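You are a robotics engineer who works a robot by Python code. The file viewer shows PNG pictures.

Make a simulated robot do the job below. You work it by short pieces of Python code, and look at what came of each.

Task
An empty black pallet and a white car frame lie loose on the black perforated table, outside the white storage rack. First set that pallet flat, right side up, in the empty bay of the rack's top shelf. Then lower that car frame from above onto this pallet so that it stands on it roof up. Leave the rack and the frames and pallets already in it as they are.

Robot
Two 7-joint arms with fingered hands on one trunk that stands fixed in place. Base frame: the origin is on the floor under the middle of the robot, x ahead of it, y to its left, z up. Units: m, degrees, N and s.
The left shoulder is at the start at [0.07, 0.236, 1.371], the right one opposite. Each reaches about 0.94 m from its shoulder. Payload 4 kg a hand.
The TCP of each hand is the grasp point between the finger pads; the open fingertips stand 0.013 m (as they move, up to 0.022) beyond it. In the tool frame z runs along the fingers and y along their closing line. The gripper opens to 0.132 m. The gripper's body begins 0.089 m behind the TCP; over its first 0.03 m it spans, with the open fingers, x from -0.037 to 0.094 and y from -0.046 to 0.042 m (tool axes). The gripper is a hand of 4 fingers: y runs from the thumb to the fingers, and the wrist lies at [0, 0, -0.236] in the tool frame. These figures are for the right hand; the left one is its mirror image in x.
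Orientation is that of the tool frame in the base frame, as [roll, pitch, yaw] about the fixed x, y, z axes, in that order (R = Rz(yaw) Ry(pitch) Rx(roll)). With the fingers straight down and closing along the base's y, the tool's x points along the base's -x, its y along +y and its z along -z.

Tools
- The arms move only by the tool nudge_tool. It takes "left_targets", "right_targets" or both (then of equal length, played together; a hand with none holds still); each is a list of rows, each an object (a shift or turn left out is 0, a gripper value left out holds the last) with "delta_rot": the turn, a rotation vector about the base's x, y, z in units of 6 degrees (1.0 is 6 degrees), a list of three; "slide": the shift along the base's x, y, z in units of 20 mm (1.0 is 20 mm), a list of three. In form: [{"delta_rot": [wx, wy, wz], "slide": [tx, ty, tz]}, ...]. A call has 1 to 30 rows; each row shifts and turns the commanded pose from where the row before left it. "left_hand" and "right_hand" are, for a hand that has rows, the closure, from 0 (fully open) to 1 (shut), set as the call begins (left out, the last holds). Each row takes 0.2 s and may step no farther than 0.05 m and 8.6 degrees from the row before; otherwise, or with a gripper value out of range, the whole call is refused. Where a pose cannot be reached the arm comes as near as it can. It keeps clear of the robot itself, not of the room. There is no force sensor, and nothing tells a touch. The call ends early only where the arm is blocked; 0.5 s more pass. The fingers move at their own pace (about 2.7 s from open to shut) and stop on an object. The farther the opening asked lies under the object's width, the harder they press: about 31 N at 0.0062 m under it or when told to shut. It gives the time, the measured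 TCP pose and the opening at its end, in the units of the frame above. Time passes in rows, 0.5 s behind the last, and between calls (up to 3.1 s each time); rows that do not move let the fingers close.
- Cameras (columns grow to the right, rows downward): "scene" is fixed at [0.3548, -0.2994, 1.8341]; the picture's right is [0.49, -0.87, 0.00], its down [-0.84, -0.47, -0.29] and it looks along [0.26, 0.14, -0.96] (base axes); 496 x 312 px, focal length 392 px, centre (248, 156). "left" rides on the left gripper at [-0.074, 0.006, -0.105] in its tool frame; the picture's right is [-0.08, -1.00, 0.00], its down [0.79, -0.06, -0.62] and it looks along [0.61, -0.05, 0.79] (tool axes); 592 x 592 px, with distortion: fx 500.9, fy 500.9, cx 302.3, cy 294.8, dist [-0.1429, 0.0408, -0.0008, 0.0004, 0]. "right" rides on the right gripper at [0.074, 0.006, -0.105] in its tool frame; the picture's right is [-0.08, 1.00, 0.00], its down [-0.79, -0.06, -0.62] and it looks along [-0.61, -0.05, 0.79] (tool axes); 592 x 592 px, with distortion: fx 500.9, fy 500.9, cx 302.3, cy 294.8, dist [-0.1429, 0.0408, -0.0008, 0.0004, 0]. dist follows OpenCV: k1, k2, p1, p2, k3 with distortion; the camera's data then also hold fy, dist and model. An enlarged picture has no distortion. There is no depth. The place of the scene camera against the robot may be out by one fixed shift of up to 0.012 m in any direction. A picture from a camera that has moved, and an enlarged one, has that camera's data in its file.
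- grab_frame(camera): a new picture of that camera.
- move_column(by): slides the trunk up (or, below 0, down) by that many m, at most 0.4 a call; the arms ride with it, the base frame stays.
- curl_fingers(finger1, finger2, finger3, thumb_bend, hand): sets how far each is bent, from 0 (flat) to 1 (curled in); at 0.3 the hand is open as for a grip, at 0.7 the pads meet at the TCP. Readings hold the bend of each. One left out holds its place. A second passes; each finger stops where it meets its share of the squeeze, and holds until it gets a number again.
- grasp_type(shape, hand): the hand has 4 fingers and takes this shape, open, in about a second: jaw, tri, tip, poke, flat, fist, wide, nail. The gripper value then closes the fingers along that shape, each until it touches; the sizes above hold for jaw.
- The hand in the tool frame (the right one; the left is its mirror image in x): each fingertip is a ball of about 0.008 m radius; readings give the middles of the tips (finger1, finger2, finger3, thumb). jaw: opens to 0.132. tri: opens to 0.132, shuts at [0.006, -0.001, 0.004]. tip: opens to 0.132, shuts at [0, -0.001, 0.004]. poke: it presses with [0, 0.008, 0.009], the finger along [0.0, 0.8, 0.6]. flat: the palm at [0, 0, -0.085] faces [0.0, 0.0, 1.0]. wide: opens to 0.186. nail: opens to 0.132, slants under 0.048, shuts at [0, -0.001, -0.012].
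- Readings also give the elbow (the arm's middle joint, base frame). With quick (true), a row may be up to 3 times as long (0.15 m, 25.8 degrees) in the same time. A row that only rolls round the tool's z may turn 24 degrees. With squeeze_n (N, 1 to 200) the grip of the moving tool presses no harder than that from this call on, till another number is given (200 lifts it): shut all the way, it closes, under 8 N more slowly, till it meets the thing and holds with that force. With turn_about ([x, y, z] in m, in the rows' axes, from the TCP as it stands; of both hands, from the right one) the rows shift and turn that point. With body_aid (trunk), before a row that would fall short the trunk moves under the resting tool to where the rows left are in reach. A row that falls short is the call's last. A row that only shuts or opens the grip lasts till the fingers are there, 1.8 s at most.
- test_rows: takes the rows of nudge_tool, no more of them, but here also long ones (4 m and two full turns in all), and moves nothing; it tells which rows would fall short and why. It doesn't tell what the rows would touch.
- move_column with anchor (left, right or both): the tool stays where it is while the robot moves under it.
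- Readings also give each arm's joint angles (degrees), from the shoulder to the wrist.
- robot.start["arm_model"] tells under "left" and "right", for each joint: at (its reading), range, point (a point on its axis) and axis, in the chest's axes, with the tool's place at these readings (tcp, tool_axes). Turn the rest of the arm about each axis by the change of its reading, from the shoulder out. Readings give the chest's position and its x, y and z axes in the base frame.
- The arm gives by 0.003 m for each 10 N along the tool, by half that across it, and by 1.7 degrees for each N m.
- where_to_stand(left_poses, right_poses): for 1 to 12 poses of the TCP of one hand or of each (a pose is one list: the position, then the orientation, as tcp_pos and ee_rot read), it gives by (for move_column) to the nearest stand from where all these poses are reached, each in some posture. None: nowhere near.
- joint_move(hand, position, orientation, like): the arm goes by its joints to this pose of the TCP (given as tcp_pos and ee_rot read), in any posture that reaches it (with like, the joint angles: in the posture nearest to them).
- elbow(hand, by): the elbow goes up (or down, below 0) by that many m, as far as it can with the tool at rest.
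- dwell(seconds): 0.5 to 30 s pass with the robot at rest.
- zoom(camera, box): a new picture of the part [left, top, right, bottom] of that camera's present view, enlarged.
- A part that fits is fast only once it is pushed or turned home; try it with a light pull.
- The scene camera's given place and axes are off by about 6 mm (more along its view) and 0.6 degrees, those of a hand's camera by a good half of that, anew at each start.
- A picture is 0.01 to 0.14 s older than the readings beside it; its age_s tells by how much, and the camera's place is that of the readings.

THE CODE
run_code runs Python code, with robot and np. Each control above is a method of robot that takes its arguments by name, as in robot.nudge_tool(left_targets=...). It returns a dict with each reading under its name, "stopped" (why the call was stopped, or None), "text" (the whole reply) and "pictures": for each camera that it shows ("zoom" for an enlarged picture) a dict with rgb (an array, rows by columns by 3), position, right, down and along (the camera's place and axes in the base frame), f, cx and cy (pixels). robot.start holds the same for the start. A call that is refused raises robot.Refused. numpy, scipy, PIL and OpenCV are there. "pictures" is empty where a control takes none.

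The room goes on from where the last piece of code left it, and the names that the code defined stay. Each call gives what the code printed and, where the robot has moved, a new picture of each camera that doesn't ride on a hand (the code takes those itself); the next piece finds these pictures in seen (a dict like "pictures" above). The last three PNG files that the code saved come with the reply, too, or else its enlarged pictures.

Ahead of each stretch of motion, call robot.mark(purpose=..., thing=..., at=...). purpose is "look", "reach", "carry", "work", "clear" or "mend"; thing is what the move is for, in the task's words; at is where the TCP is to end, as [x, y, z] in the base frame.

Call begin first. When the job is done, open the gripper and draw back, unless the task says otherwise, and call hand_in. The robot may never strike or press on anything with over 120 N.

Request:
begin()

```text
The code runs in /workdir/runs/start0.
time_s: 0.0
left_tcp_pos: [0.4851, -0.0136, 1.273]
left_ee_rot: [179.9, -0.1, -180.0]
left_width: 0.1317
left_shape: jaw
left_bend: [0.3, 0.3, 0.3, 0.3]
left_fingertips: [[-0.0231, 0.0732, 0.0047], [-0.0001, 0.0738, 0.0058], [0.0234, 0.0738, 0.0047], [0.0003, -0.0758, 0.0038]]
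left_joint angles: [142.8, 3.5, -121.9, 96.2, -56.1, 49.4, -87.3]
left_elbow: [0.2933, 0.2301, 1.6404]
right_tcp_pos: [0.3406, -0.4204, 1.2048]
right_ee_rot: [179.9, 0.1, 179.9]
right_width: 0.1319
right_shape: jaw
right_bend: [0.3, 0.3, 0.3, 0.3]
right_fingertips: [[0.0224, 0.0735, 0.0045], [-0.0005, 0.0738, 0.0058], [-0.0233, 0.0743, 0.0054], [-0.0007, -0.0749, 0.0041]]
right_joint angles: [9.2, 120.2, 1.7, 131.9, -77.0, 29.4, 43.4]
right_elbow: [0.072, -0.5338, 1.5508]
trunk travel left (down, up): [-0.85, 0.09]
chest position: [0.0033, -0.0021, 1.3698]
chest axes: [[1.0, -0.0004, -0.0025], [0.0004, 1.0, 0.0017], [0.0025, -0.0017, 1.0]]
at 0 s; pictures: scene
```

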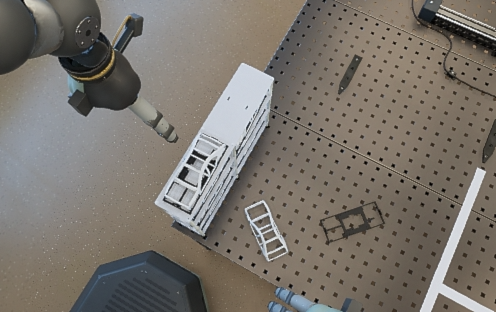

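```python
import json
from PIL import Image
print(robot.start.keys())
print(robot.start['text'])
print(robot.start['arm_model'])
p=robot.start['pictures']['scene']
print({k:v for k,v in p.items() if k!='rgb'})
z1=robot.zoom(camera='scene',box=[140,50,300,250])
z2=robot.zoom(camera='scene',box=[235,185,305,270])
z3=robot.zoom(camera='scene',box=[310,185,395,255])
print(z1['text'])
for z in (z1,z2,z3):
    print({k:(v if k!='rgb' else v.shape) for k,v in z['pictures']['zoom'].items()})
```

```text
dict_keys(['stopped', 'text', 'time_s', 'left_tcp_pos', 'left_ee_rot', 'left_width', 'left_shape', 'left_bend', 'left_fingertips', 'left_joint angles', 'left_elbow', 'right_tcp_pos', 'right_ee_rot', 'right_width', 'right_shape', 'right_bend', 'right_fingertips', 'right_joint angles', 'right_elbow', 'trunk travel left (down, up)', 'chest position', 'chest axes', 'pictures', 'arm_model'])
time_s: 0.0
left_tcp_pos: [0.4851, -0.0136, 1.273]
left_ee_rot: [179.9, -0.1, -180.0]
left_width: 0.1317
left_shape: jaw
left_bend: [0.3, 0.3, 0.3, 0.3]
left_fingertips: [[-0.0231, 0.0732, 0.0047], [-0.0001, 0.0738, 0.0058], [0.0234, 0.0738, 0.0047], [0.0003, -0.0758, 0.0038]]
left_joint angles: [142.8, 3.5, -121.9, 96.2, -56.1, 49.4, -87.3]
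left_elbow: [0.2933, 0.2301, 1.6404]
right_tcp_pos: [0.3406, -0.4204, 1.2048]
right_ee_rot: [179.9, 0.1, 179.9]
right_width: 0.1319
right_shape: jaw
right_bend: [0.3, 0.3, 0.3, 0.3]
right_fingertips: [[0.0224, 0.0735, 0.0045], [-0.0005, 0.0738, 0.0058], [-0.0233, 0.0743, 0.0054], [-0.0007, -0.0749, 0.0041]]
right_joint angles: [9.2, 120.2, 1.7, 131.9, -77.0, 29.4, 43.4]
right_elbow: [0.072, -0.5338, 1.5508]
trunk travel left (down, up): [-0.85, 0.09]
chest position: [0.0033, -0.0021, 1.3698]
chest axes: [[1.0, -0.0004, -0.0025], [0.0004, 1.0, 0.0017], [0.0025, -0.0017, 1.0]]
{'left': {'at': [142.75, 3.52, -121.89, 96.18, -56.08, 49.37, -87.32], 'range': [[-66.0, 170.0], [-23.0, 147.0], [-147.0, 147.0], [2.0, 144.0], [-84.0, 84.0], [-115.0, 115.0], [-172.0, 172.0]], 'point': [[0.0665, 0.1646, 0.0002], [0.0665, 0.2378, 0.0], [0.1293, 0.2444, 0.083], [0.2899, 0.233, 0.2679], [0.4182, -0.006, 0.191], [0.4779, -0.0089, 0.1401], [0.4781, -0.009, 0.0851]], 'axis': [[0.0, -1.0, 0.0017], [-0.7976, 0.001, 0.6032], [-0.6021, -0.0628, -0.7959], [0.6576, 0.5264, -0.539], [-0.6473, 0.0289, -0.7616], [0.0472, 0.9989, -0.0022], [-0.0041, 0.0024, 1.0]], 'slides': [False, False, False, False, False, False, False], 'tcp': [0.4788, -0.0095, -0.0962], 'tool_axes': [[-1.0, 0.0004, -0.0041], [0.0004, 1.0, -0.0024], [0.0041, -0.0024, -1.0]]}, 'right': {'at': [9.17, 120.23, 1.68, 131.94, -76.96, 29.44, 43.4], 'range': [[-66.0, 170.0], [-23.0, 147.0], [-147.0, 147.0], [2.0, 144.0], [-84.0, 84.0], [-115.0, 115.0], [-172.0, 172.0]], 'point': [[0.0665, -0.1599, 0.0007], [0.0665, -0.2332, 0.0008], [0.058, -0.3231, 0.0528], [0.0691, -0.5325, 0.1798], [0.3077, -0.3876, 0.141], [0.3345, -0.4158, 0.0728], [0.3348, -0.4159, 0.0178]], 'axis': [[0.0, -1.0, 0.0017], [-0.9868, -0.0003, -0.1618], [-0.0815, -0.8631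, 0.4984], [-0.1687, 0.5047, 0.8466], [0.5959, -0.6319, 0.4955], [0.7268, 0.6868, 0.0018], [0.0045, -0.002, -1.0]], 'slides': [False, False, False, False, False, False, False], 'tcp': [0.3356, -0.4163, -0.1635], 'tool_axes': [[-1.0, 0.0003, -0.0045], [0.0004, 1.0, -0.002], [0.0045, -0.002, -1.0]]}}
{'position': array([ 0.3548, -0.2994,  1.8341]), 'right': array([ 0.4863, -0.8738,  0.    ]), 'down': array([-0.8356, -0.465 , -0.2924]), 'along': array([ 0.2555,  0.1422, -0.9563]), 'f': 391.6, 'cx': 248.0, 'cy': 156.0, 'age_s': 0.051}
1.56 times; it has an f, cx and cy of its own
{'position': array([ 0.3548, -0.2994,  1.8341]), 'right': array([ 0.4863, -0.8738,  0.    ]), 'down': array([-0.8356, -0.465 , -0.2924]), 'along': array([ 0.2555,  0.1422, -0.9563]), 'f': 610.9, 'cx': 291.7, 'cy': 165.4, 'age_s': 0.051, 'rgb': (312, 496, 3)}
{'position': array([ 0.3548, -0.2994,  1.8341]), 'right': array([ 0.4863, -0.8738,  0.    ]), 'down': array([-0.8356, -0.465 , -0.2924]), 'along': array([ 0.2555,  0.1422, -0.9563]), 'f': 1437.4, 'cx': 167.2, 'cy': -106.4, 'age_s': 0.051, 'rgb': (312, 496, 3)}
{'position': array([ 0.3548, -0.2994,  1.8341]), 'right': array([ 0.4863, -0.8738,  0.    ]), 'down': array([-0.8356, -0.465 , -0.2924]), 'along': array([ 0.2555,  0.1422, -0.9563]), 'f': 1745.4, 'cx': -217.8, 'cy': -129.3, 'age_s': 0.051, 'rgb': (312, 496, 3)}
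at 0 s; pictures: 002_zoom.png, 003_zoom.png, 004_zoom.png
```

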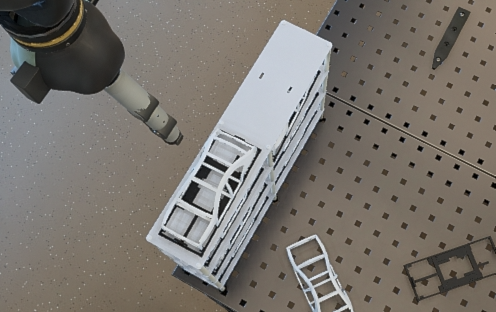

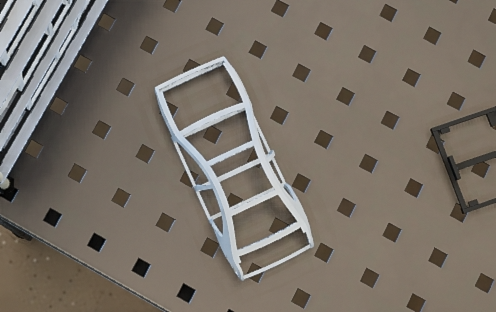

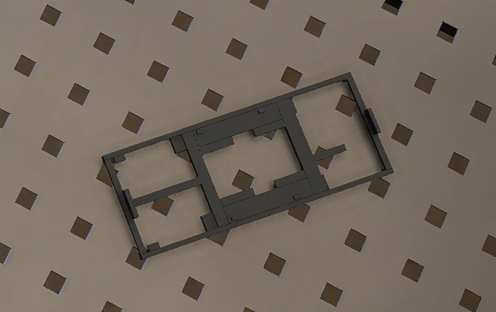

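```python
def save(p,name,scale=1):
    im=Image.fromarray(np.asarray(p['rgb']).astype(np.uint8))
    if scale!=1: im=im.resize((int(im.width*scale),int(im.height*scale)),Image.LANCZOS)
    im.save(name)
def meta(p): return {k:(v if k!='rgb' else v.shape) for k,v in p.items()}
L0=robot.grab_frame(camera='left')['pictures']['left']
R0=robot.grab_frame(camera='right')['pictures']['right']
print(meta(L0));print(meta(R0))
save(L0,'L0.png',1.5);save(R0,'R0.png',1.5)
S0=robot.start['pictures']['scene']
save(S0,'S0.png',2.5)
```

```text
{'position': array([ 0.5597, -0.01  ,  1.3764]), 'right': array([ 7.580e-02, -9.972e-01, -5.000e-04]), 'down': array([-0.785 , -0.06  ,  0.6167]), 'along': array([-0.6149, -0.0463, -0.7873]), 'f': 500.9, 'cx': 302.3, 'cy': 294.8, 'fy': 500.9, 'dist': array([-0.1429,  0.0408, -0.0008,  0.0004,  0.    ]), 'model': 'radial', 'age_s': 0.046, 'rgb': (592, 592, 3)}
{'position': array([ 0.2665, -0.4147,  1.306 ]), 'right': array([0.0788, 0.9969, 0.0011]), 'down': array([ 0.7852, -0.0628,  0.616 ]), 'along': array([ 0.6142, -0.0477, -0.7877]), 'f': 500.9, 'cx': 302.3, 'cy': 294.8, 'fy': 500.9, 'dist': array([-0.1429,  0.0408, -0.0008,  0.0004,  0.    ]), 'model': 'radial', 'age_s': 0.023, 'rgb': (592, 592, 3)}
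at 0 s; pictures: L0.png, R0.png, S0.png
```

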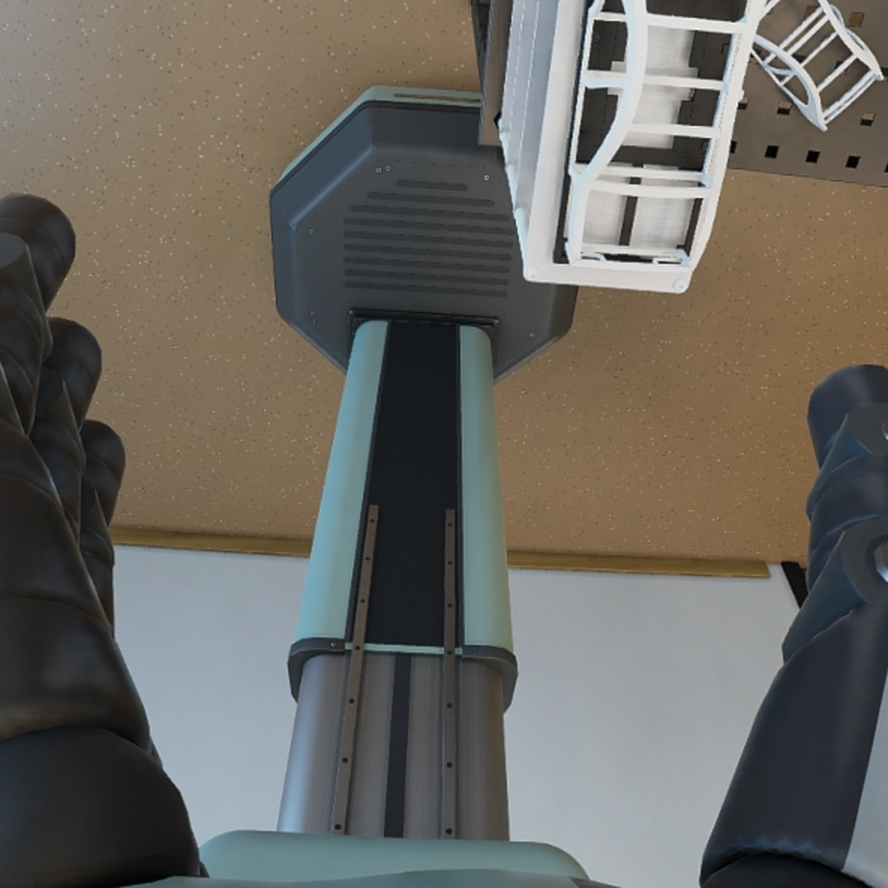

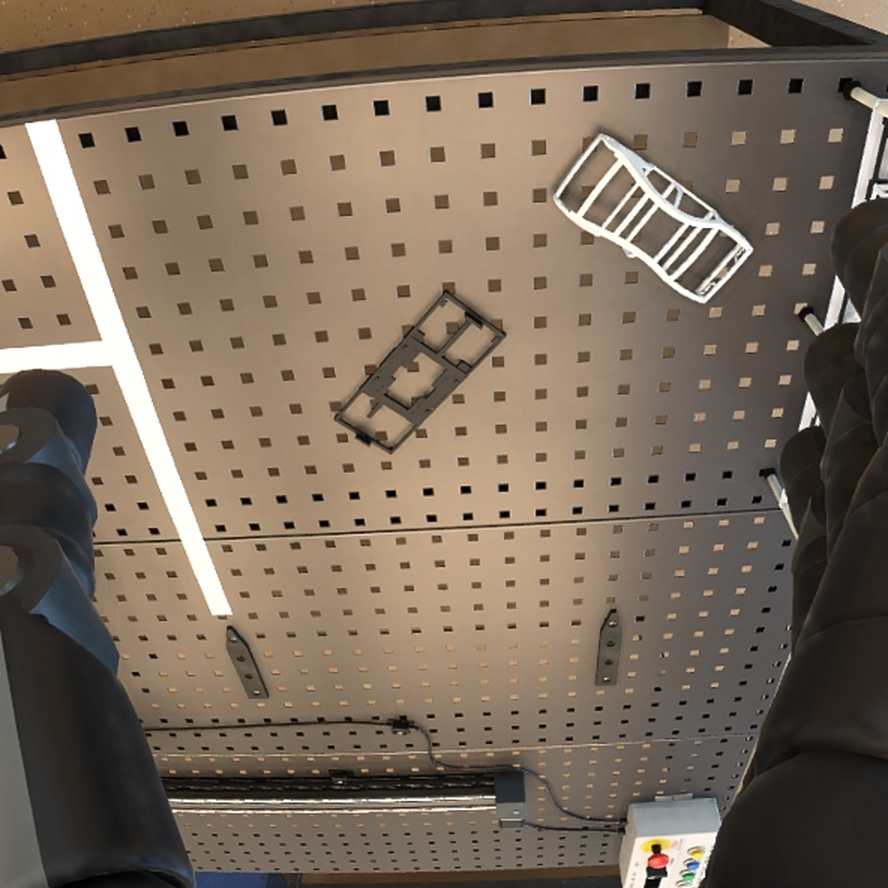

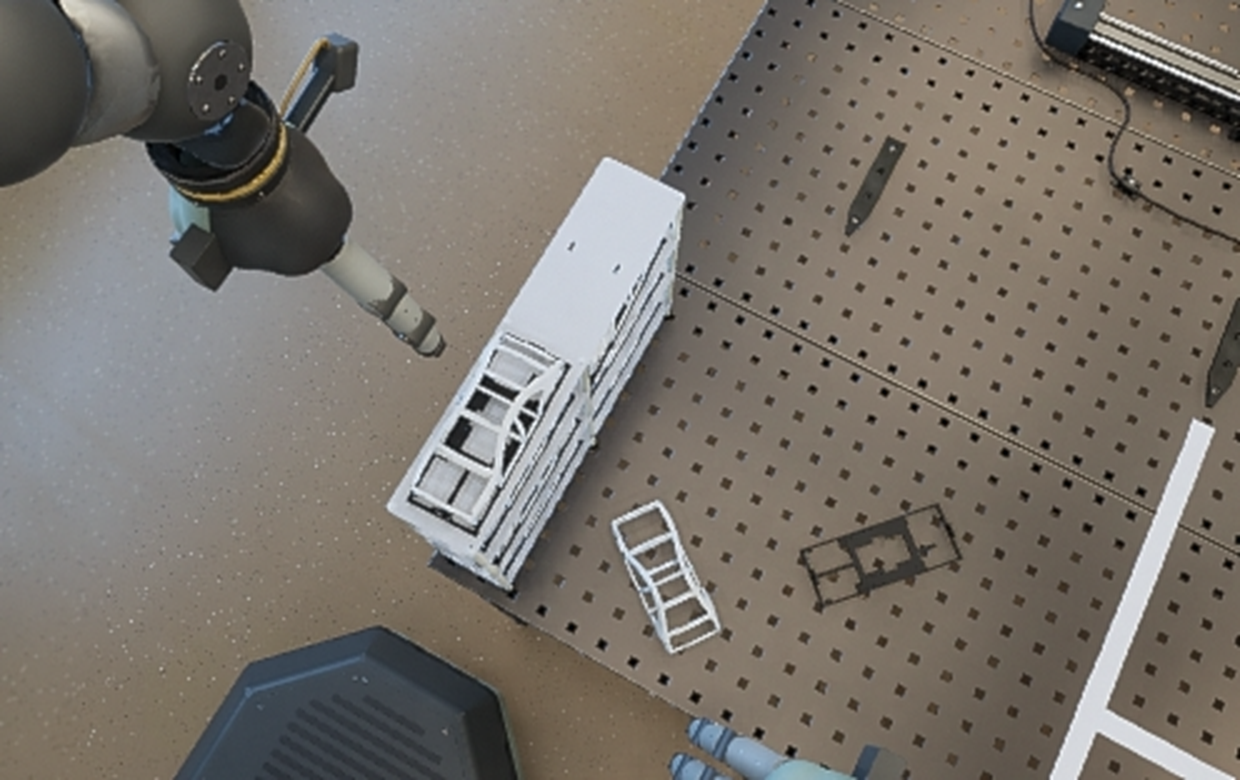

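```python
def Z(cam,box,name=None,scale=2):
    p=robot.zoom(camera=cam,box=box)['pictures']['zoom']
    if name: save(p,name,scale)
    return p
Rp=Z('right',[215,180,345,310],'Rp.png',1.6)
Rf=Z('right',[360,75,510,225],'Rf.png',1.6)
Sp=Z('scene',[311,196,394,248],'Sp.png',2.4)
print(meta(Rp),meta(Rf),meta(Sp))
```

```text
{'position': array([ 0.2665, -0.4147,  1.306 ]), 'right': array([0.0788, 0.9969, 0.0011]), 'down': array([ 0.7852, -0.0628,  0.616 ]), 'along': array([ 0.6142, -0.0477, -0.7877]), 'f': 2256.7, 'cx': 398.0, 'cy': 522.9, 'age_s': 0.023, 'rgb': (592, 592, 3)} {'position': array([ 0.2665, -0.4147,  1.306 ]), 'right': array([0.0788, 0.9969, 0.0011]), 'down': array([ 0.7852, -0.0628,  0.616 ]), 'along': array([ 0.6142, -0.0477, -0.7877]), 'f': 1840.5, 'cx': -212.0, 'cy': 849.3, 'age_s': 0.023, 'rgb': (592, 592, 3)} {'position': array([ 0.3548, -0.2994,  1.8341]), 'right': array([ 0.4863, -0.8738,  0.    ]), 'down': array([-0.8356, -0.465 , -0.2924]), 'along': array([ 0.2555,  0.1422, -0.9563]), 'f': 2340.1, 'cx': -376.5, 'cy': -238.4, 'age_s': 0.051, 'rgb': (312, 496, 3)}
at 0 s; pictures: Rp.png, Rf.png, Sp.png
```

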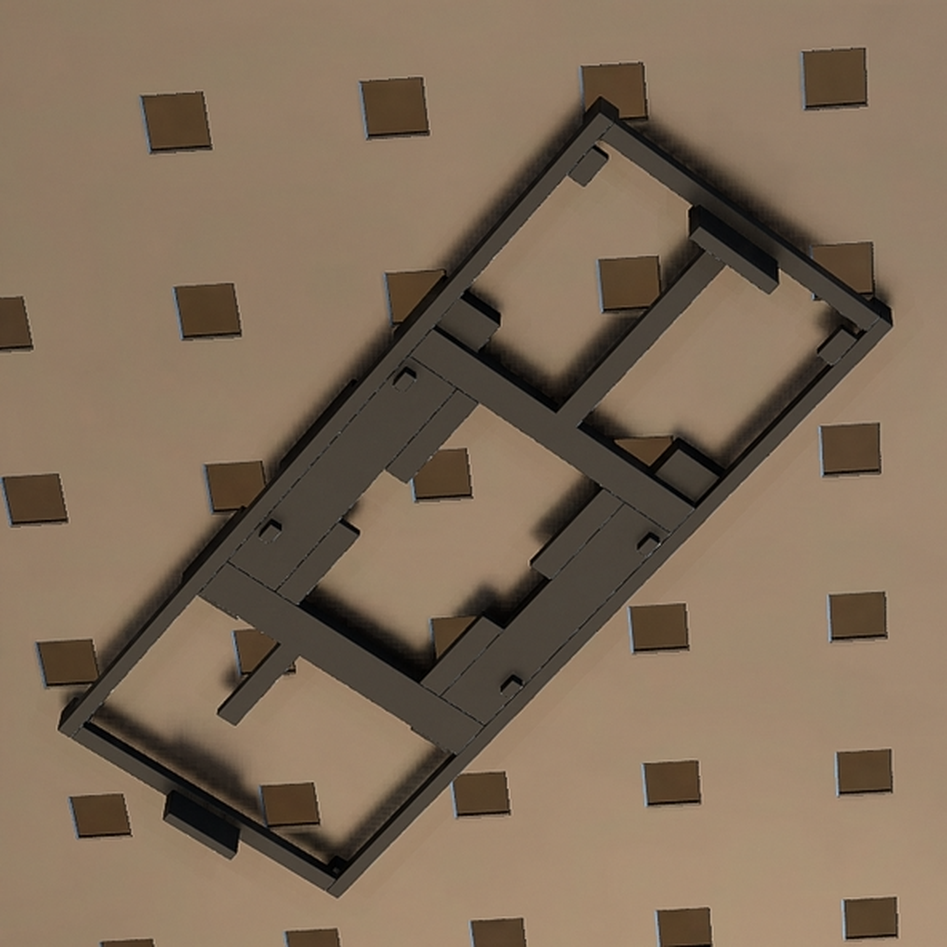

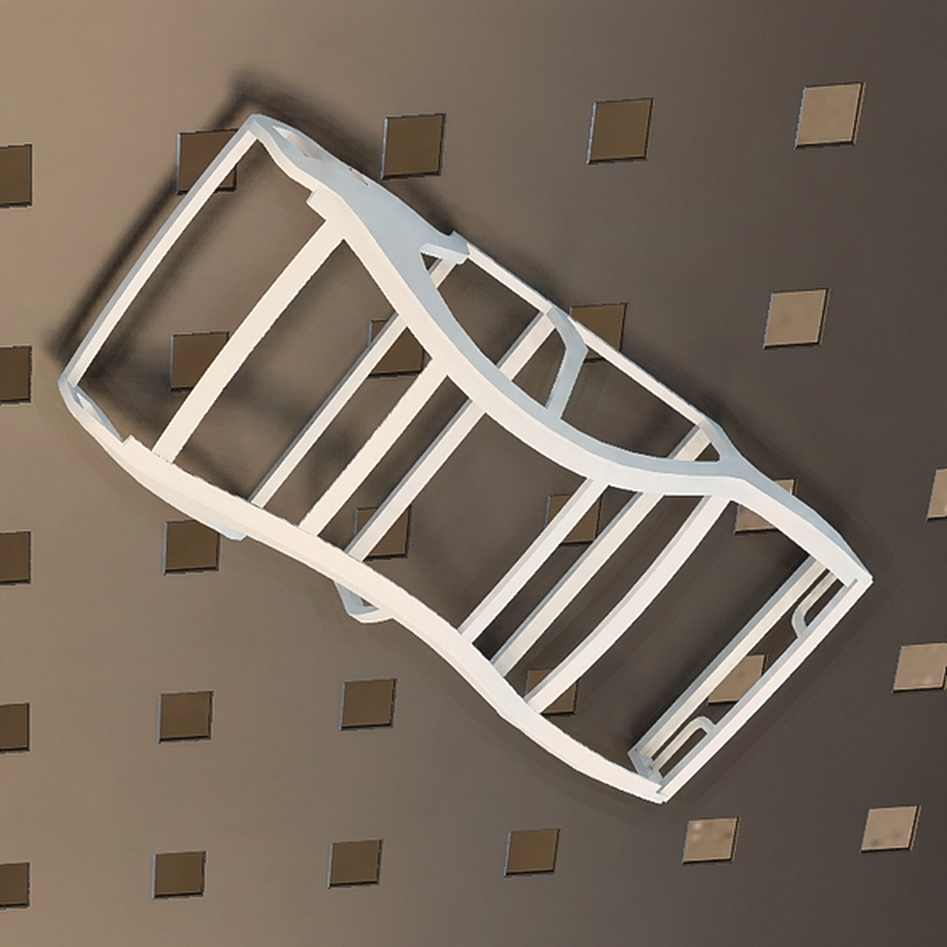

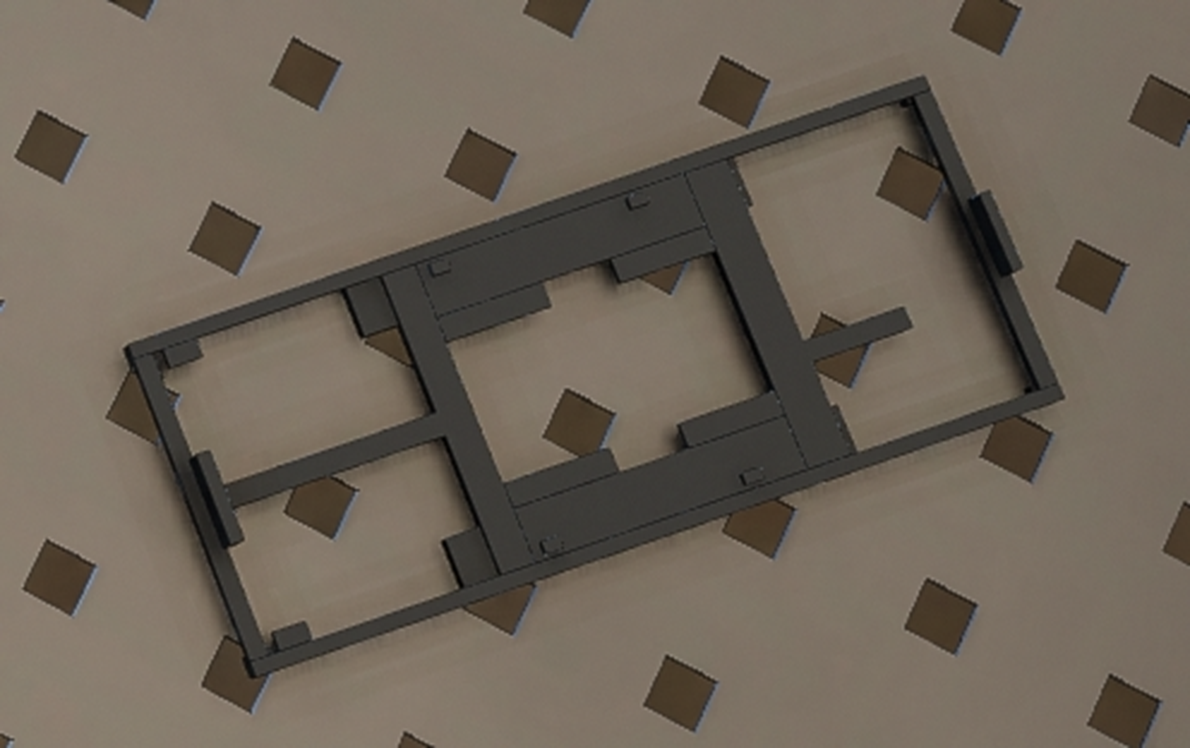

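```python
Sb=Z('scene',[190,58,290,150],'Sb.png',2.4)
Sc=Z('scene',[148,125,248,225],'Sc.png',2.4)
Lc=Z('left',[330,0,530,200],'Lc.png',1.6)
print(meta(Sb),meta(Sc),meta(Lc))
```

```text
{'position': array([ 0.3548, -0.2994,  1.8341]), 'right': array([ 0.4863, -0.8738,  0.    ]), 'down': array([-0.8356, -0.465 , -0.2924]), 'along': array([ 0.2555,  0.1422, -0.9563]), 'f': 1328.0, 'cx': 275.1, 'cy': 332.3, 'age_s': 0.051, 'rgb': (312, 496, 3)} {'position': array([ 0.3548, -0.2994,  1.8341]), 'right': array([ 0.4863, -0.8738,  0.    ]), 'down': array([-0.8356, -0.465 , -0.2924]), 'along': array([ 0.2555,  0.1422, -0.9563]), 'f': 1221.8, 'cx': 404.0, 'cy': 96.7, 'age_s': 0.051, 'rgb': (312, 496, 3)} {'position': array([ 0.5597, -0.01  ,  1.3764]), 'right': array([ 7.580e-02, -9.972e-01, -5.000e-04]), 'down': array([-0.785 , -0.06  ,  0.6167]), 'along': array([-0.6149, -0.0463, -0.7873]), 'f': 1331.4, 'cx': -67.6, 'cy': 845.1, 'age_s': 0.046, 'rgb': (592, 592, 3)}
at 0 s; pictures: Sb.png, Sc.png, Lc.png
```

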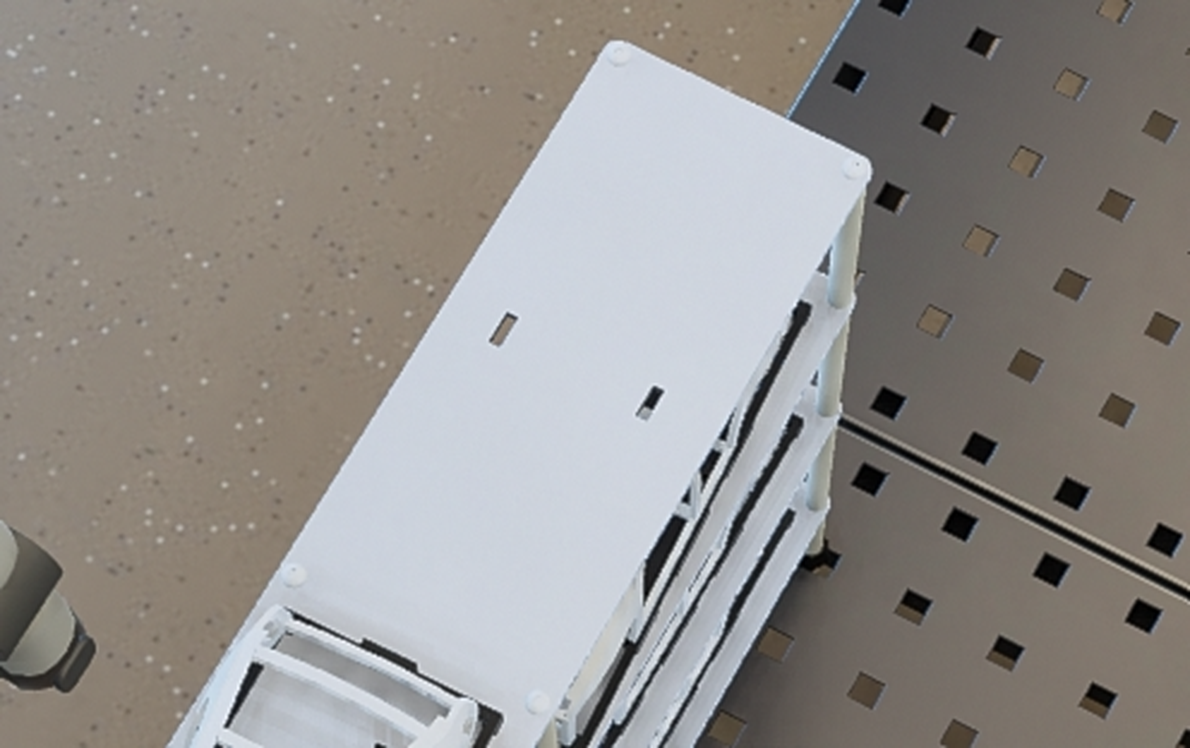

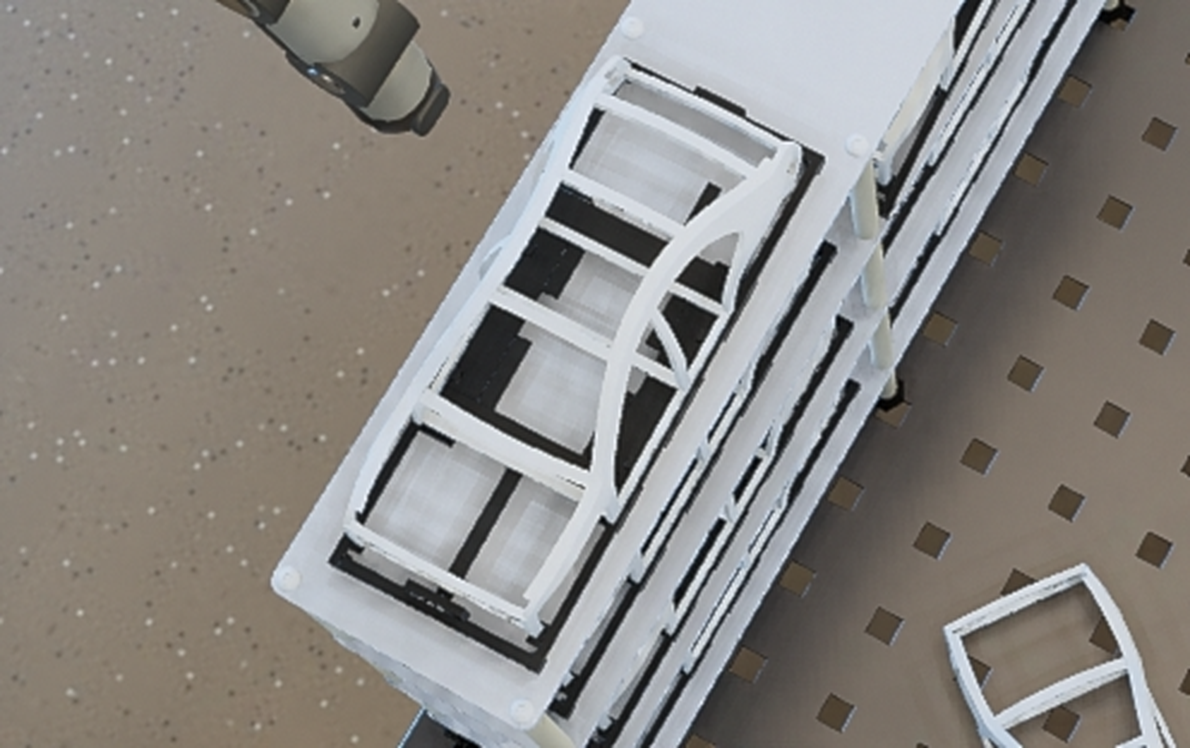

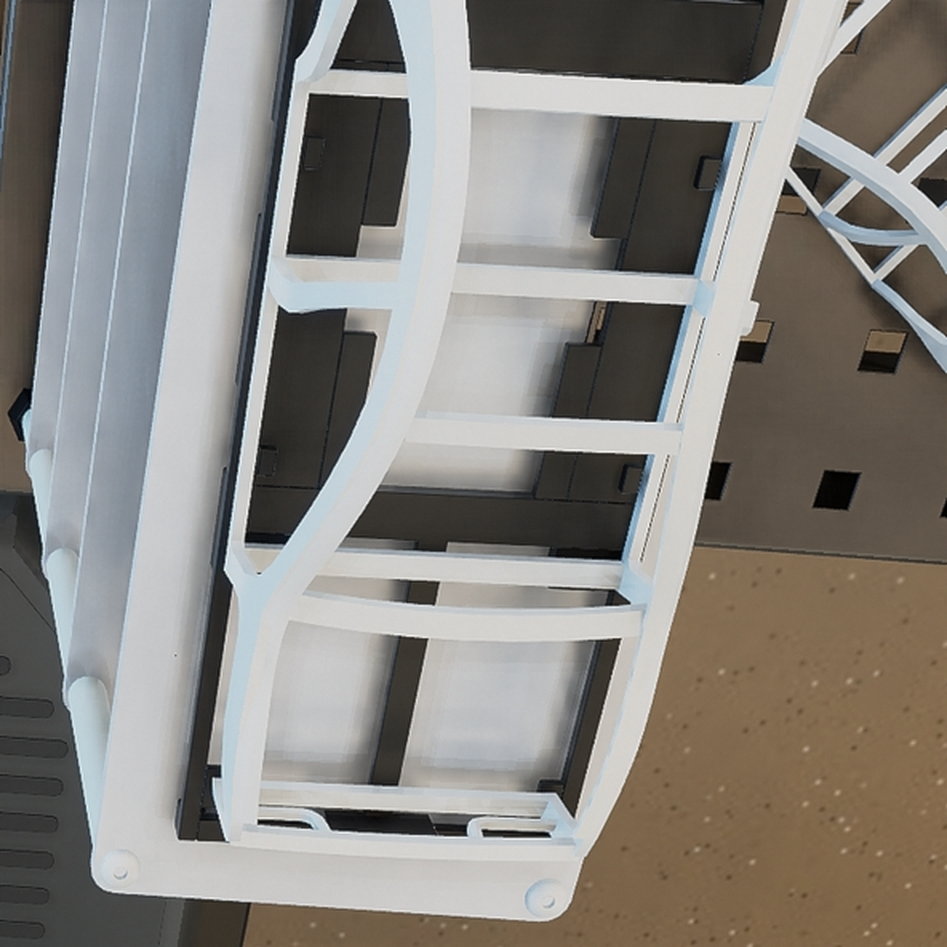

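```python
import cv2
from scipy.spatial.transform import Rotation as Rot
np.set_printoptions(precision=4,suppress=True,linewidth=150)
def ray(p,u,v,s=1):
    u=(u+0.5)/s-0.5 if s!=1 else u; v=(v+0.5)/s-0.5 if s!=1 else v
    if 'dist' in p and p.get('dist') is not None:
        K=np.array([[p['f'],0,p['cx']],[0,p.get('fy',p['f']),p['cy']],[0,0,1.]])
        x,y=cv2.undistortPoints(np.array([[[u,v]]],float),K,np.array(p['dist']))[0,0]
    else:
        x=(u-p['cx'])/p['f'];y=(v-p['cy'])/p['f']
    d=x*np.array(p['right'])+y*np.array(p['down'])+np.array(p['along'])
    return np.array(p['position'],float),d/np.linalg.norm(d)
def onz(p,u,v,z,s=1):
    o,d=ray(p,u,v,s);return o+d*(z-o[2])/d[2]
def tri(*rs):
    A=np.zeros((3,3));b=np.zeros(3)
    for o,d in rs:
        M=np.eye(3)-np.outer(d,d);A+=M;b+=M@o
    X=np.linalg.solve(A,b)
    return X,[round(float(np.linalg.norm(np.cross(X-o,d))),4) for o,d in rs]
def proj(p,X,s=1):
    X=np.atleast_2d(X)-np.array(p['position'])
    c=np.stack([X@p['right'],X@p['down'],X@p['along']],1)
    x=c[:,0]/c[:,2];y=c[:,1]/c[:,2]
    if 'dist' in p and p.get('dist') is not None:
        k1,k2,p1,p2,k3=p['dist'];r2=x*x+y*y;k=1+k1*r2+k2*r2**2+k3*r2**3
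        x,y=x*k+2*p1*x*y+p2*(r2+2*x*x),y*k+p1*(r2+2*y*y)+2*p2*x*y
    uv=np.stack([x*p['f']+p['cx'],y*p.get('fy',p['f'])+p['cy']],1)
    return (uv+0.5)*s-0.5
pc={'A':((600,112),(253,678)),'B':((892,322),(130,346)),'C':((336,897),(925,77)),'D':((58,728),(1064,397)),
'pin1':((403,381),(552,545)),'pin2':((648,546),(441,267)),'pin3':((511,688),(638,200)),'pin4':((269,534),(753,476))}
P={}
for k,(a,b) in pc.items():
    P[k],e=tri(ray(Rp,*a,1.6),ray(Sp,*b,2.4));print(k,P[k],e)
print(np.linalg.norm(P['A']-P['B']),np.linalg.norm(P['C']-P['D']),np.linalg.norm(P['A']-P['D']),np.linalg.norm(P['C']-P['B']))
# holes
hs=[((629,283),(321,505)),((442,474),(579,424)),((290,804),(910,183)),((850,448),(225,238)),((659,626),(481,164)),((858,615),(305,74)),((481,793),(734,91)),((208,311),(680,692)),((394,106),None),((100,815),(1092,276))]
for a,b in hs:
    if b: print(tri(ray(Rp,*a,1.6),ray(Sp,*b,2.4)))
# rack screws
for a,b in [((119,869),(632,27)),((546,899),(856,146))]:
    print(tri(ray(Lc,*a,1.6),ray(Sc,*b,2.4)))
for a,b in [((119,869),(288,577)),((546,899),(522,711))]:
    print(tri(ray(Lc,*a,1.6),ray(Sc,*b,2.4)))
```

```text
A [ 0.5289 -0.4427  0.7826] [0.002, 0.002]
B [ 0.5734 -0.3972  0.778 ] [0.0017, 0.0017]
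C [ 0.696  -0.508   0.7685] [0.0022, 0.0022]
D [ 0.6534 -0.5552  0.7665] [0.0028, 0.0028]
pin1 [ 0.5788 -0.481   0.777 ] [0.0025, 0.0025]
pin2 [ 0.6157 -0.4416  0.7765] [0.0019, 0.0019]
pin3 [ 0.6461 -0.4691  0.7737] [0.0021, 0.0021]
pin4 [ 0.6093 -0.5087  0.7742] [0.0027, 0.0027]
0.06381049068960527 0.06359220460220139 0.16860408347344258 0.1655469150869065
(array([ 0.5651, -0.4411,  0.7736]), [0.0022, 0.0022])
(array([ 0.6037, -0.4776,  0.7675]), [0.0025, 0.0025])
(array([ 0.6778, -0.5149,  0.7623]), [0.0022, 0.0022])
(array([ 0.6023, -0.4049,  0.7701]), [0.0015, 0.0015])
(array([ 0.6398, -0.4414,  0.7663]), [0.0019, 0.0019])
(array([ 0.6386, -0.4048,  0.7686]), [0.0014, 0.0014])
(array([ 0.6771, -0.4781,  0.7636]), [0.002, 0.002])
(array([ 0.5679, -0.5141,  0.7677]), [0.003, 0.003])
(array([ 0.679 , -0.5524,  0.7603]), [0.0028, 0.0028])
(array([ 0.5062, -0.0738,  1.2051]), [0.0456, 0.0456])
(array([ 0.5019, -0.1256,  1.1802]), [0.0541, 0.0541])
(array([ 0.3927, -0.0619,  1.0189]), [0.0024, 0.0024])
(array([ 0.3933, -0.1395,  1.0212]), [0.0029, 0.0029])
at 0 s; pictures: none, as the robot has not moved
```

```python
from scipy import ndimage as ndi
from scipy.optimize import least_squares
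def rectify(p,z,x0,x1,y0,y1,res):
    xs=np.arange(x0,x1,res);ys=np.arange(y0,y1,res)
    X,Y=np.meshgrid(xs,ys,indexing='ij')
    uv=proj(p,np.stack([X.ravel(),Y.ravel(),np.full(X.size,z)],1))
    mu=uv[:,0].reshape(X.shape).astype(np.float32);mv=uv[:,1].reshape(X.shape).astype(np.float32)
    im=cv2.remap(np.asarray(p['rgb']).astype(np.uint8),mu,mv,cv2.INTER_CUBIC)
    return im,xs,ys
a,xs,ys=rectify(R0,0.765,0.3,0.95,-0.8,0.0,0.001)
b,_,_=rectify(S0,0.765,0.3,0.95,-0.8,0.0,0.001)
Image.fromarray(np.hstack([a[::-1,::-1],b[::-1,::-1]])).save('rect.png')
```

```text
at 0 s; pictures: rect.png
```

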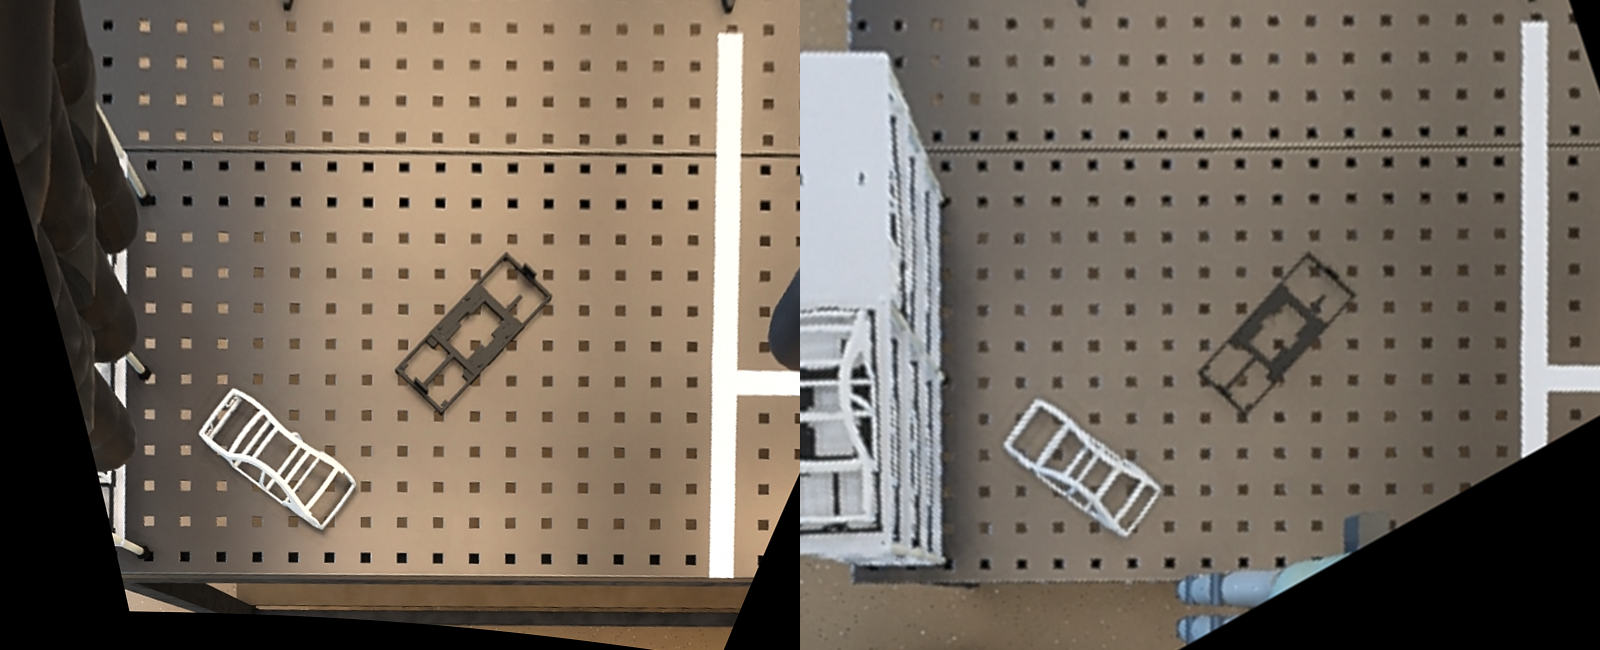

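```python
def camR(p):
    R=np.stack([p['right'],p['down'],p['along']],1).astype(float)
    U,_,Vt=np.linalg.svd(R);return U@Vt
def find_hole(p,X,side=0.0105,win=0.012,res=0.00025):
    h=side/2+win
    c=proj(p,np.array([[X[0]+a*(side/2+.006),X[1]+b*(side/2+.006),X[2]] for a in(-1,1) for b in(-1,1)]))
    H,W=p['rgb'].shape[:2]
    if c.min()<1 or c[:,0].max()>W-2 or c[:,1].max()>H-2: return None
    if (X-p['position'])@p['along']<0.03: return None
    im,xs,ys=rectify(p,X[2],X[0]-h,X[0]+h,X[1]-h,X[1]+h,res)
    g=ndi.gaussian_filter(im.astype(np.float32).mean(2),1.0)
    gx=np.abs(ndi.sobel(g,0));gy=np.abs(ndi.sobel(g,1))
    n=int(round(side/res/2))
    m=int(n*0.8)
    sx=ndi.uniform_filter1d(gx,2*m+1,axis=1);sy=ndi.uniform_filter1d(gy,2*m+1,axis=0)
    sx=ndi.gaussian_filter1d(sx,1.0,axis=0);sy=ndi.gaussian_filter1d(sy,1.0,axis=1)
    e=[np.roll(sx,n,0),np.roll(sx,-n,0),np.roll(sy,n,1),np.roll(sy,-n,1)]
    sc=(e[0]*e[1]*e[2]*e[3])**0.25
    sc[:n+2]=0;sc[-n-2:]=0;sc[:,:n+2]=0;sc[:,-n-2:]=0
    i,j=np.unravel_index(np.argmax(sc),sc.shape)
    def sub(a,b,c):
        d=a-2*b+c;return 0 if d==0 else 0.5*(a-c)/d
    Y=np.array([xs[i]+res*sub(sc[i-1,j],sc[i,j],sc[i+1,j]),ys[j]+res*sub(sc[i,j-1],sc[i,j],sc[i,j+1]),X[2]])
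    return Y,sc[i,j]
def tiles(cam,boxes): return [Z(cam,b) for b in boxes]
St=tiles('scene',[[x,y,x+124,y+78] for x in (200,286,372) for y in (100,166,234)])
Rt=tiles('right',[[x,y,x+200,y+200] for x in (30,200,380) for y in (40,170)])
# grid index: i along +x from the near row, j along -y from the column near y=-0.149
def gridX(g,i,j):
    x0,y0,z,th,px,py=g
    return np.array([x0+np.cos(th)*i*px+np.sin(th)*j*py,y0+np.sin(th)*i*px-np.cos(th)*j*py,z])
g0=np.array([0.392,-0.149,0.765,0,0.0357,0.0362])
def detect(ps,g,win=0.011,side=0.0105,thr=8):
    out=[]
    for p in ps:
        for i in range(12):
            for j in range(0,16):
                r=find_hole(p,gridX(g,i,j),win=win,side=side)
                if r is None or r[1]<thr: continue
                d=camR(p).T@(r[0]-p['position'])
                out.append((i,j,d[0]/d[2],d[1]/d[2],r[1],r[0][0],r[0][1]))
    return np.array(out)
oS=detect(St,g0);oR=detect(Rt,g0)
print(len(oS),len(oR))
import io
cv=np.full((650,1600,3),255,np.uint8);cv[:,:800]=a[::-1,::-1];cv[:,800:]=b[::-1,::-1]
for o,off in((oR,0),(oS,800)):
    for r in o: cv2.circle(cv,(int(off+(0-r[6])*1000),int((0.95-r[5])*1000)),2,(255,0,0),-1)
Image.fromarray(cv).save('rect.png')
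```

```text
code7:19: RuntimeWarning: invalid value encountered in power
  sc=(e[0]*e[1]*e[2]*e[3])**0.25
220 238
at 0 s; pictures: rect.png
```

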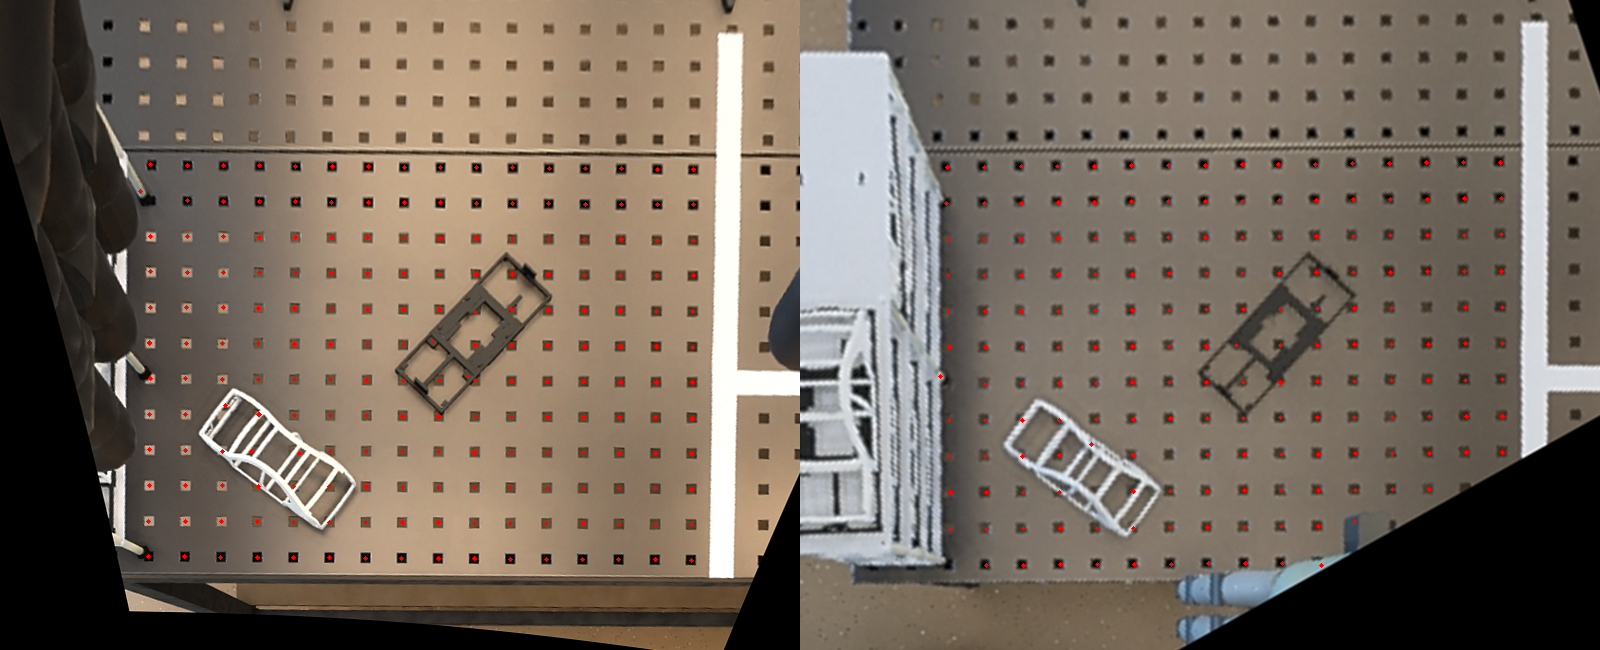

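```python
views=[dict(cam='scene',pos=np.array(S0['position']),R=camR(S0),obs=oS),dict(cam='right',pos=np.array(R0['position']),R=camR(R0),obs=oR)]
def corr(pos,R,c):
    return pos+R@c[:3],R@Rot.from_rotvec(c[3:6]).as_matrix()
def unpack(x,n):
    return x[:6],{'scene':x[6:12],'right':x[12:18]},x[18:].reshape(n,6)
def resid(x,views,full=False):
    g,C,V=unpack(x,len(views));r=[];per=[]
    for v,dv in zip(views,V):
        pos,R=corr(v['pos'],v['R'],C[v['cam']]+dv)
        o=v['obs']
        X=np.array([g[0]+np.cos(g[3])*o[:,0]*g[4]+np.sin(g[3])*o[:,1]*g[5],g[1]+np.sin(g[3])*o[:,0]*g[4]-np.cos(g[3])*o[:,1]*g[5],np.full(len(o),g[2])]).T
        d=(X-pos)@R
        e=(d[:,:2]/d[:,2:]-o[:,2:4])*d[:,2:]
        per.append(e)
        e=e/0.0003
        n=np.linalg.norm(e,axis=1,keepdims=True)+1e-9
        e=e*np.sqrt(np.log1p(n**2))/n
        r.append(e.ravel())
        r.append(dv[:3]/0.0004);r.append(dv[3:]/np.radians(0.1))
    r+= [C['scene'][:3]/0.007,C['scene'][3:]/np.radians(0.5),C['right'][:3]/0.0025,C['right'][3:]/np.radians(0.3)]
    return per if full else np.concatenate(r)
def BA(views,x0=None):
    x=np.zeros(18+6*len(views));x[:6]=g0
    if x0 is not None: x[:len(x0)]=x0
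    s=least_squares(resid,x,args=(views,),x_scale=0.001)
    cov=np.linalg.inv(s.jac.T@s.jac);sd=np.sqrt(np.diag(cov))
    g,C,V=unpack(s.x,len(views))
    print('grid',np.round(g,5),'sd',np.round(sd[:6],5))
    for k in C: print(k,C[k][:3],np.degrees(C[k][3:]))
    for e,dv in zip(resid(s.x,views,True),V): print(len(e),'med err mm',round(np.median(np.linalg.norm(e,axis=1))*1000,3),dv[:3]*1000,np.degrees(dv[3:]))
    return s.x
xb=BA(views)
G,CC,VV=unpack(xb,len(views))
def fix(p,cam,dv=0):
    pos,R=corr(np.array(p['position']),camR(p),CC[cam]+dv)
    q=dict(p);q.update(position=pos,right=R[:,0],down=R[:,1],along=R[:,2]);return q
for k,(a_,b_) in pc.items():
    P[k],e=tri(ray(fix(Rp,'right',VV[1]),*a_,1.6),ray(fix(Sp,'scene',VV[0]),*b_,2.4));print(k,P[k],e)
```

```text
grid [ 0.396  -0.141   0.7497 -0.0028  0.0366  0.0373] sd [0.0032 0.0043 0.0088 0.0047 0.0005 0.0005]
scene [ 0.0008 -0.0013  0.0065] [0.4668 0.0229 0.5472]
right [-0.0002  0.0002 -0.0008] [-0.0268  0.078  -0.1908]
220 med err mm 0.041 [ 0.0026 -0.0041  0.0212] [0.0187 0.0009 0.0219]
238 med err mm 0.054 [-0.004   0.0046 -0.0209] [-0.003   0.0087 -0.0212]
A [ 0.541  -0.4416  0.7577] [0.0001, 0.0001]
B [ 0.5863 -0.3946  0.7553] [0.0004, 0.0004]
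C [ 0.7062 -0.5072  0.7565] [0.0001, 0.0001]
D [ 0.6624 -0.5548  0.7551] [0.0001, 0.0001]
pin1 [ 0.59   -0.4804  0.758 ] [0.0, 0.0]
pin2 [ 0.6277 -0.4402  0.7582] [0.0002, 0.0002]
pin3 [ 0.6575 -0.468   0.7581] [0.0001, 0.0001]
pin4 [ 0.6197 -0.5083  0.7585] [0.0001, 0.0001]
at 0 s; pictures: none, as the robot has not moved
```

```python
fSb=fix(Sb,'scene',VV[0]);fSc=fix(Sc,'scene',VV[0])
for a_,b_ in [((119,869),(288,577)),((546,899),(522,711))]:
    print(tri(ray(Lc,*a_,1.6),ray(fSc,*b_,2.4)))
for z in (1.0,1.01):
    print(z)
    for n,uv in dict(farL=(619,52),farR=(855,166),midL=(294,574),midR=(538,702),slotL=(503,329),slotR=(650,402)).items(): print(n,onz(fSb,*uv,z,2.4))
    for n,uv in dict(nearL=(288,577),nearR=(522,711),pA=(329,560),pB=(541,672),pC=(824,157),pD=(625,58)).items(): print(n,onz(fSc,*uv,z,2.4))
print('foot',onz(fSb,820,560,0.752,2.4),onz(fSc,891,400,0.752,2.4))
def RR(rpy): return Rot.from_euler('xyz',rpy,degrees=True)
def long_rows(p0,r0,poses):
    rows=[];p=np.array(p0);r=RR(r0)
    for q,e in poses:
        q=np.array(q);e=RR(e)
        rows.append({'slide':((q-p)/0.02).tolist(),'delta_rot':(np.degrees((e*r.inv()).as_rotvec())/6).tolist()});p=q;r=e
    return rows
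st=robot.start
rows=long_rows(st['right_tcp_pos'],st['right_ee_rot'],[([0.624,-0.4746,0.86],[180,0,137]),([0.624,-0.4746,0.77],[180,0,137]),([0.63,-0.42,1.06],[180,0,150]),([0.665,-0.1,1.07],[180,0,180]),([0.665,-0.1,1.02],[180,0,180]),([0.665,-0.1,1.1],[180,0,180]),([0.56,-0.29,1.08],[180,0,120]),([0.46,-0.28,0.88],[180,0,53]),([0.46,-0.28,0.79],[180,0,53]),([0.5,-0.28,1.08],[180,0,100]),([0.665,-0.1,1.1],[180,0,180])])
print(robot.test_rows(right_targets=rows)['text'])
```

```text
(array([ 0.4011, -0.0608,  1.0342]), [0.0007, 0.0007])
(array([ 0.4006, -0.1361,  1.0337]), [0.0009, 0.0009])
1.0
farL [ 0.7824 -0.0512  1.    ]
farR [ 0.7822 -0.1296  1.    ]
midL [ 0.5949 -0.0508  1.    ]
midR [ 0.5943 -0.1291  1.    ]
slotL [ 0.6881 -0.0652  1.    ]
slotR [ 0.6881 -0.113   1.    ]
nearL [ 0.4025 -0.05    1.    ]
nearR [ 0.4017 -0.1285  1.    ]
pA [ 0.4122 -0.0576  1.    ]
pB [ 0.4137 -0.1276  1.    ]
pC [ 0.5861 -0.1223  1.    ]
pD [ 0.585 -0.054  1.   ]
1.01
farL [ 0.7773 -0.0542  1.01  ]
farR [ 0.7771 -0.1316  1.01  ]
midL [ 0.592  -0.0538  1.01  ]
midR [ 0.5915 -0.1311  1.01  ]
slotL [ 0.6841 -0.068   1.01  ]
slotR [ 0.6841 -0.1153  1.01  ]
nearL [ 0.4019 -0.053   1.01  ]
nearR [ 0.4012 -0.1306  1.01  ]
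pA [ 0.4116 -0.0606  1.01  ]
pB [ 0.413  -0.1296  1.01  ]
pC [ 0.5833 -0.1244  1.01  ]
pD [ 0.5822 -0.0569  1.01  ]
foot [ 0.7615 -0.1416  0.752 ] [ 0.5819 -0.1395  0.752 ]
right hand would fall short: row 1, 2, 3, 4, 5, 6, 7, 8, 9, 10, 11 (row 1: joint 1, 2 at its end (1 is at the shoulder); short by 0.104 m and 10.0 degrees; another posture of the arm reaches the last pose; with body_aid the robot looks for a place from which the rows are in reach)
right fingertips at the last pose, as now bent (base frame): [[0.642, -0.025, 1.095], [0.665, -0.025, 1.095], [0.688, -0.025, 1.095], [0.665, -0.174, 1.096]]
at 0 s; pictures: scene
```

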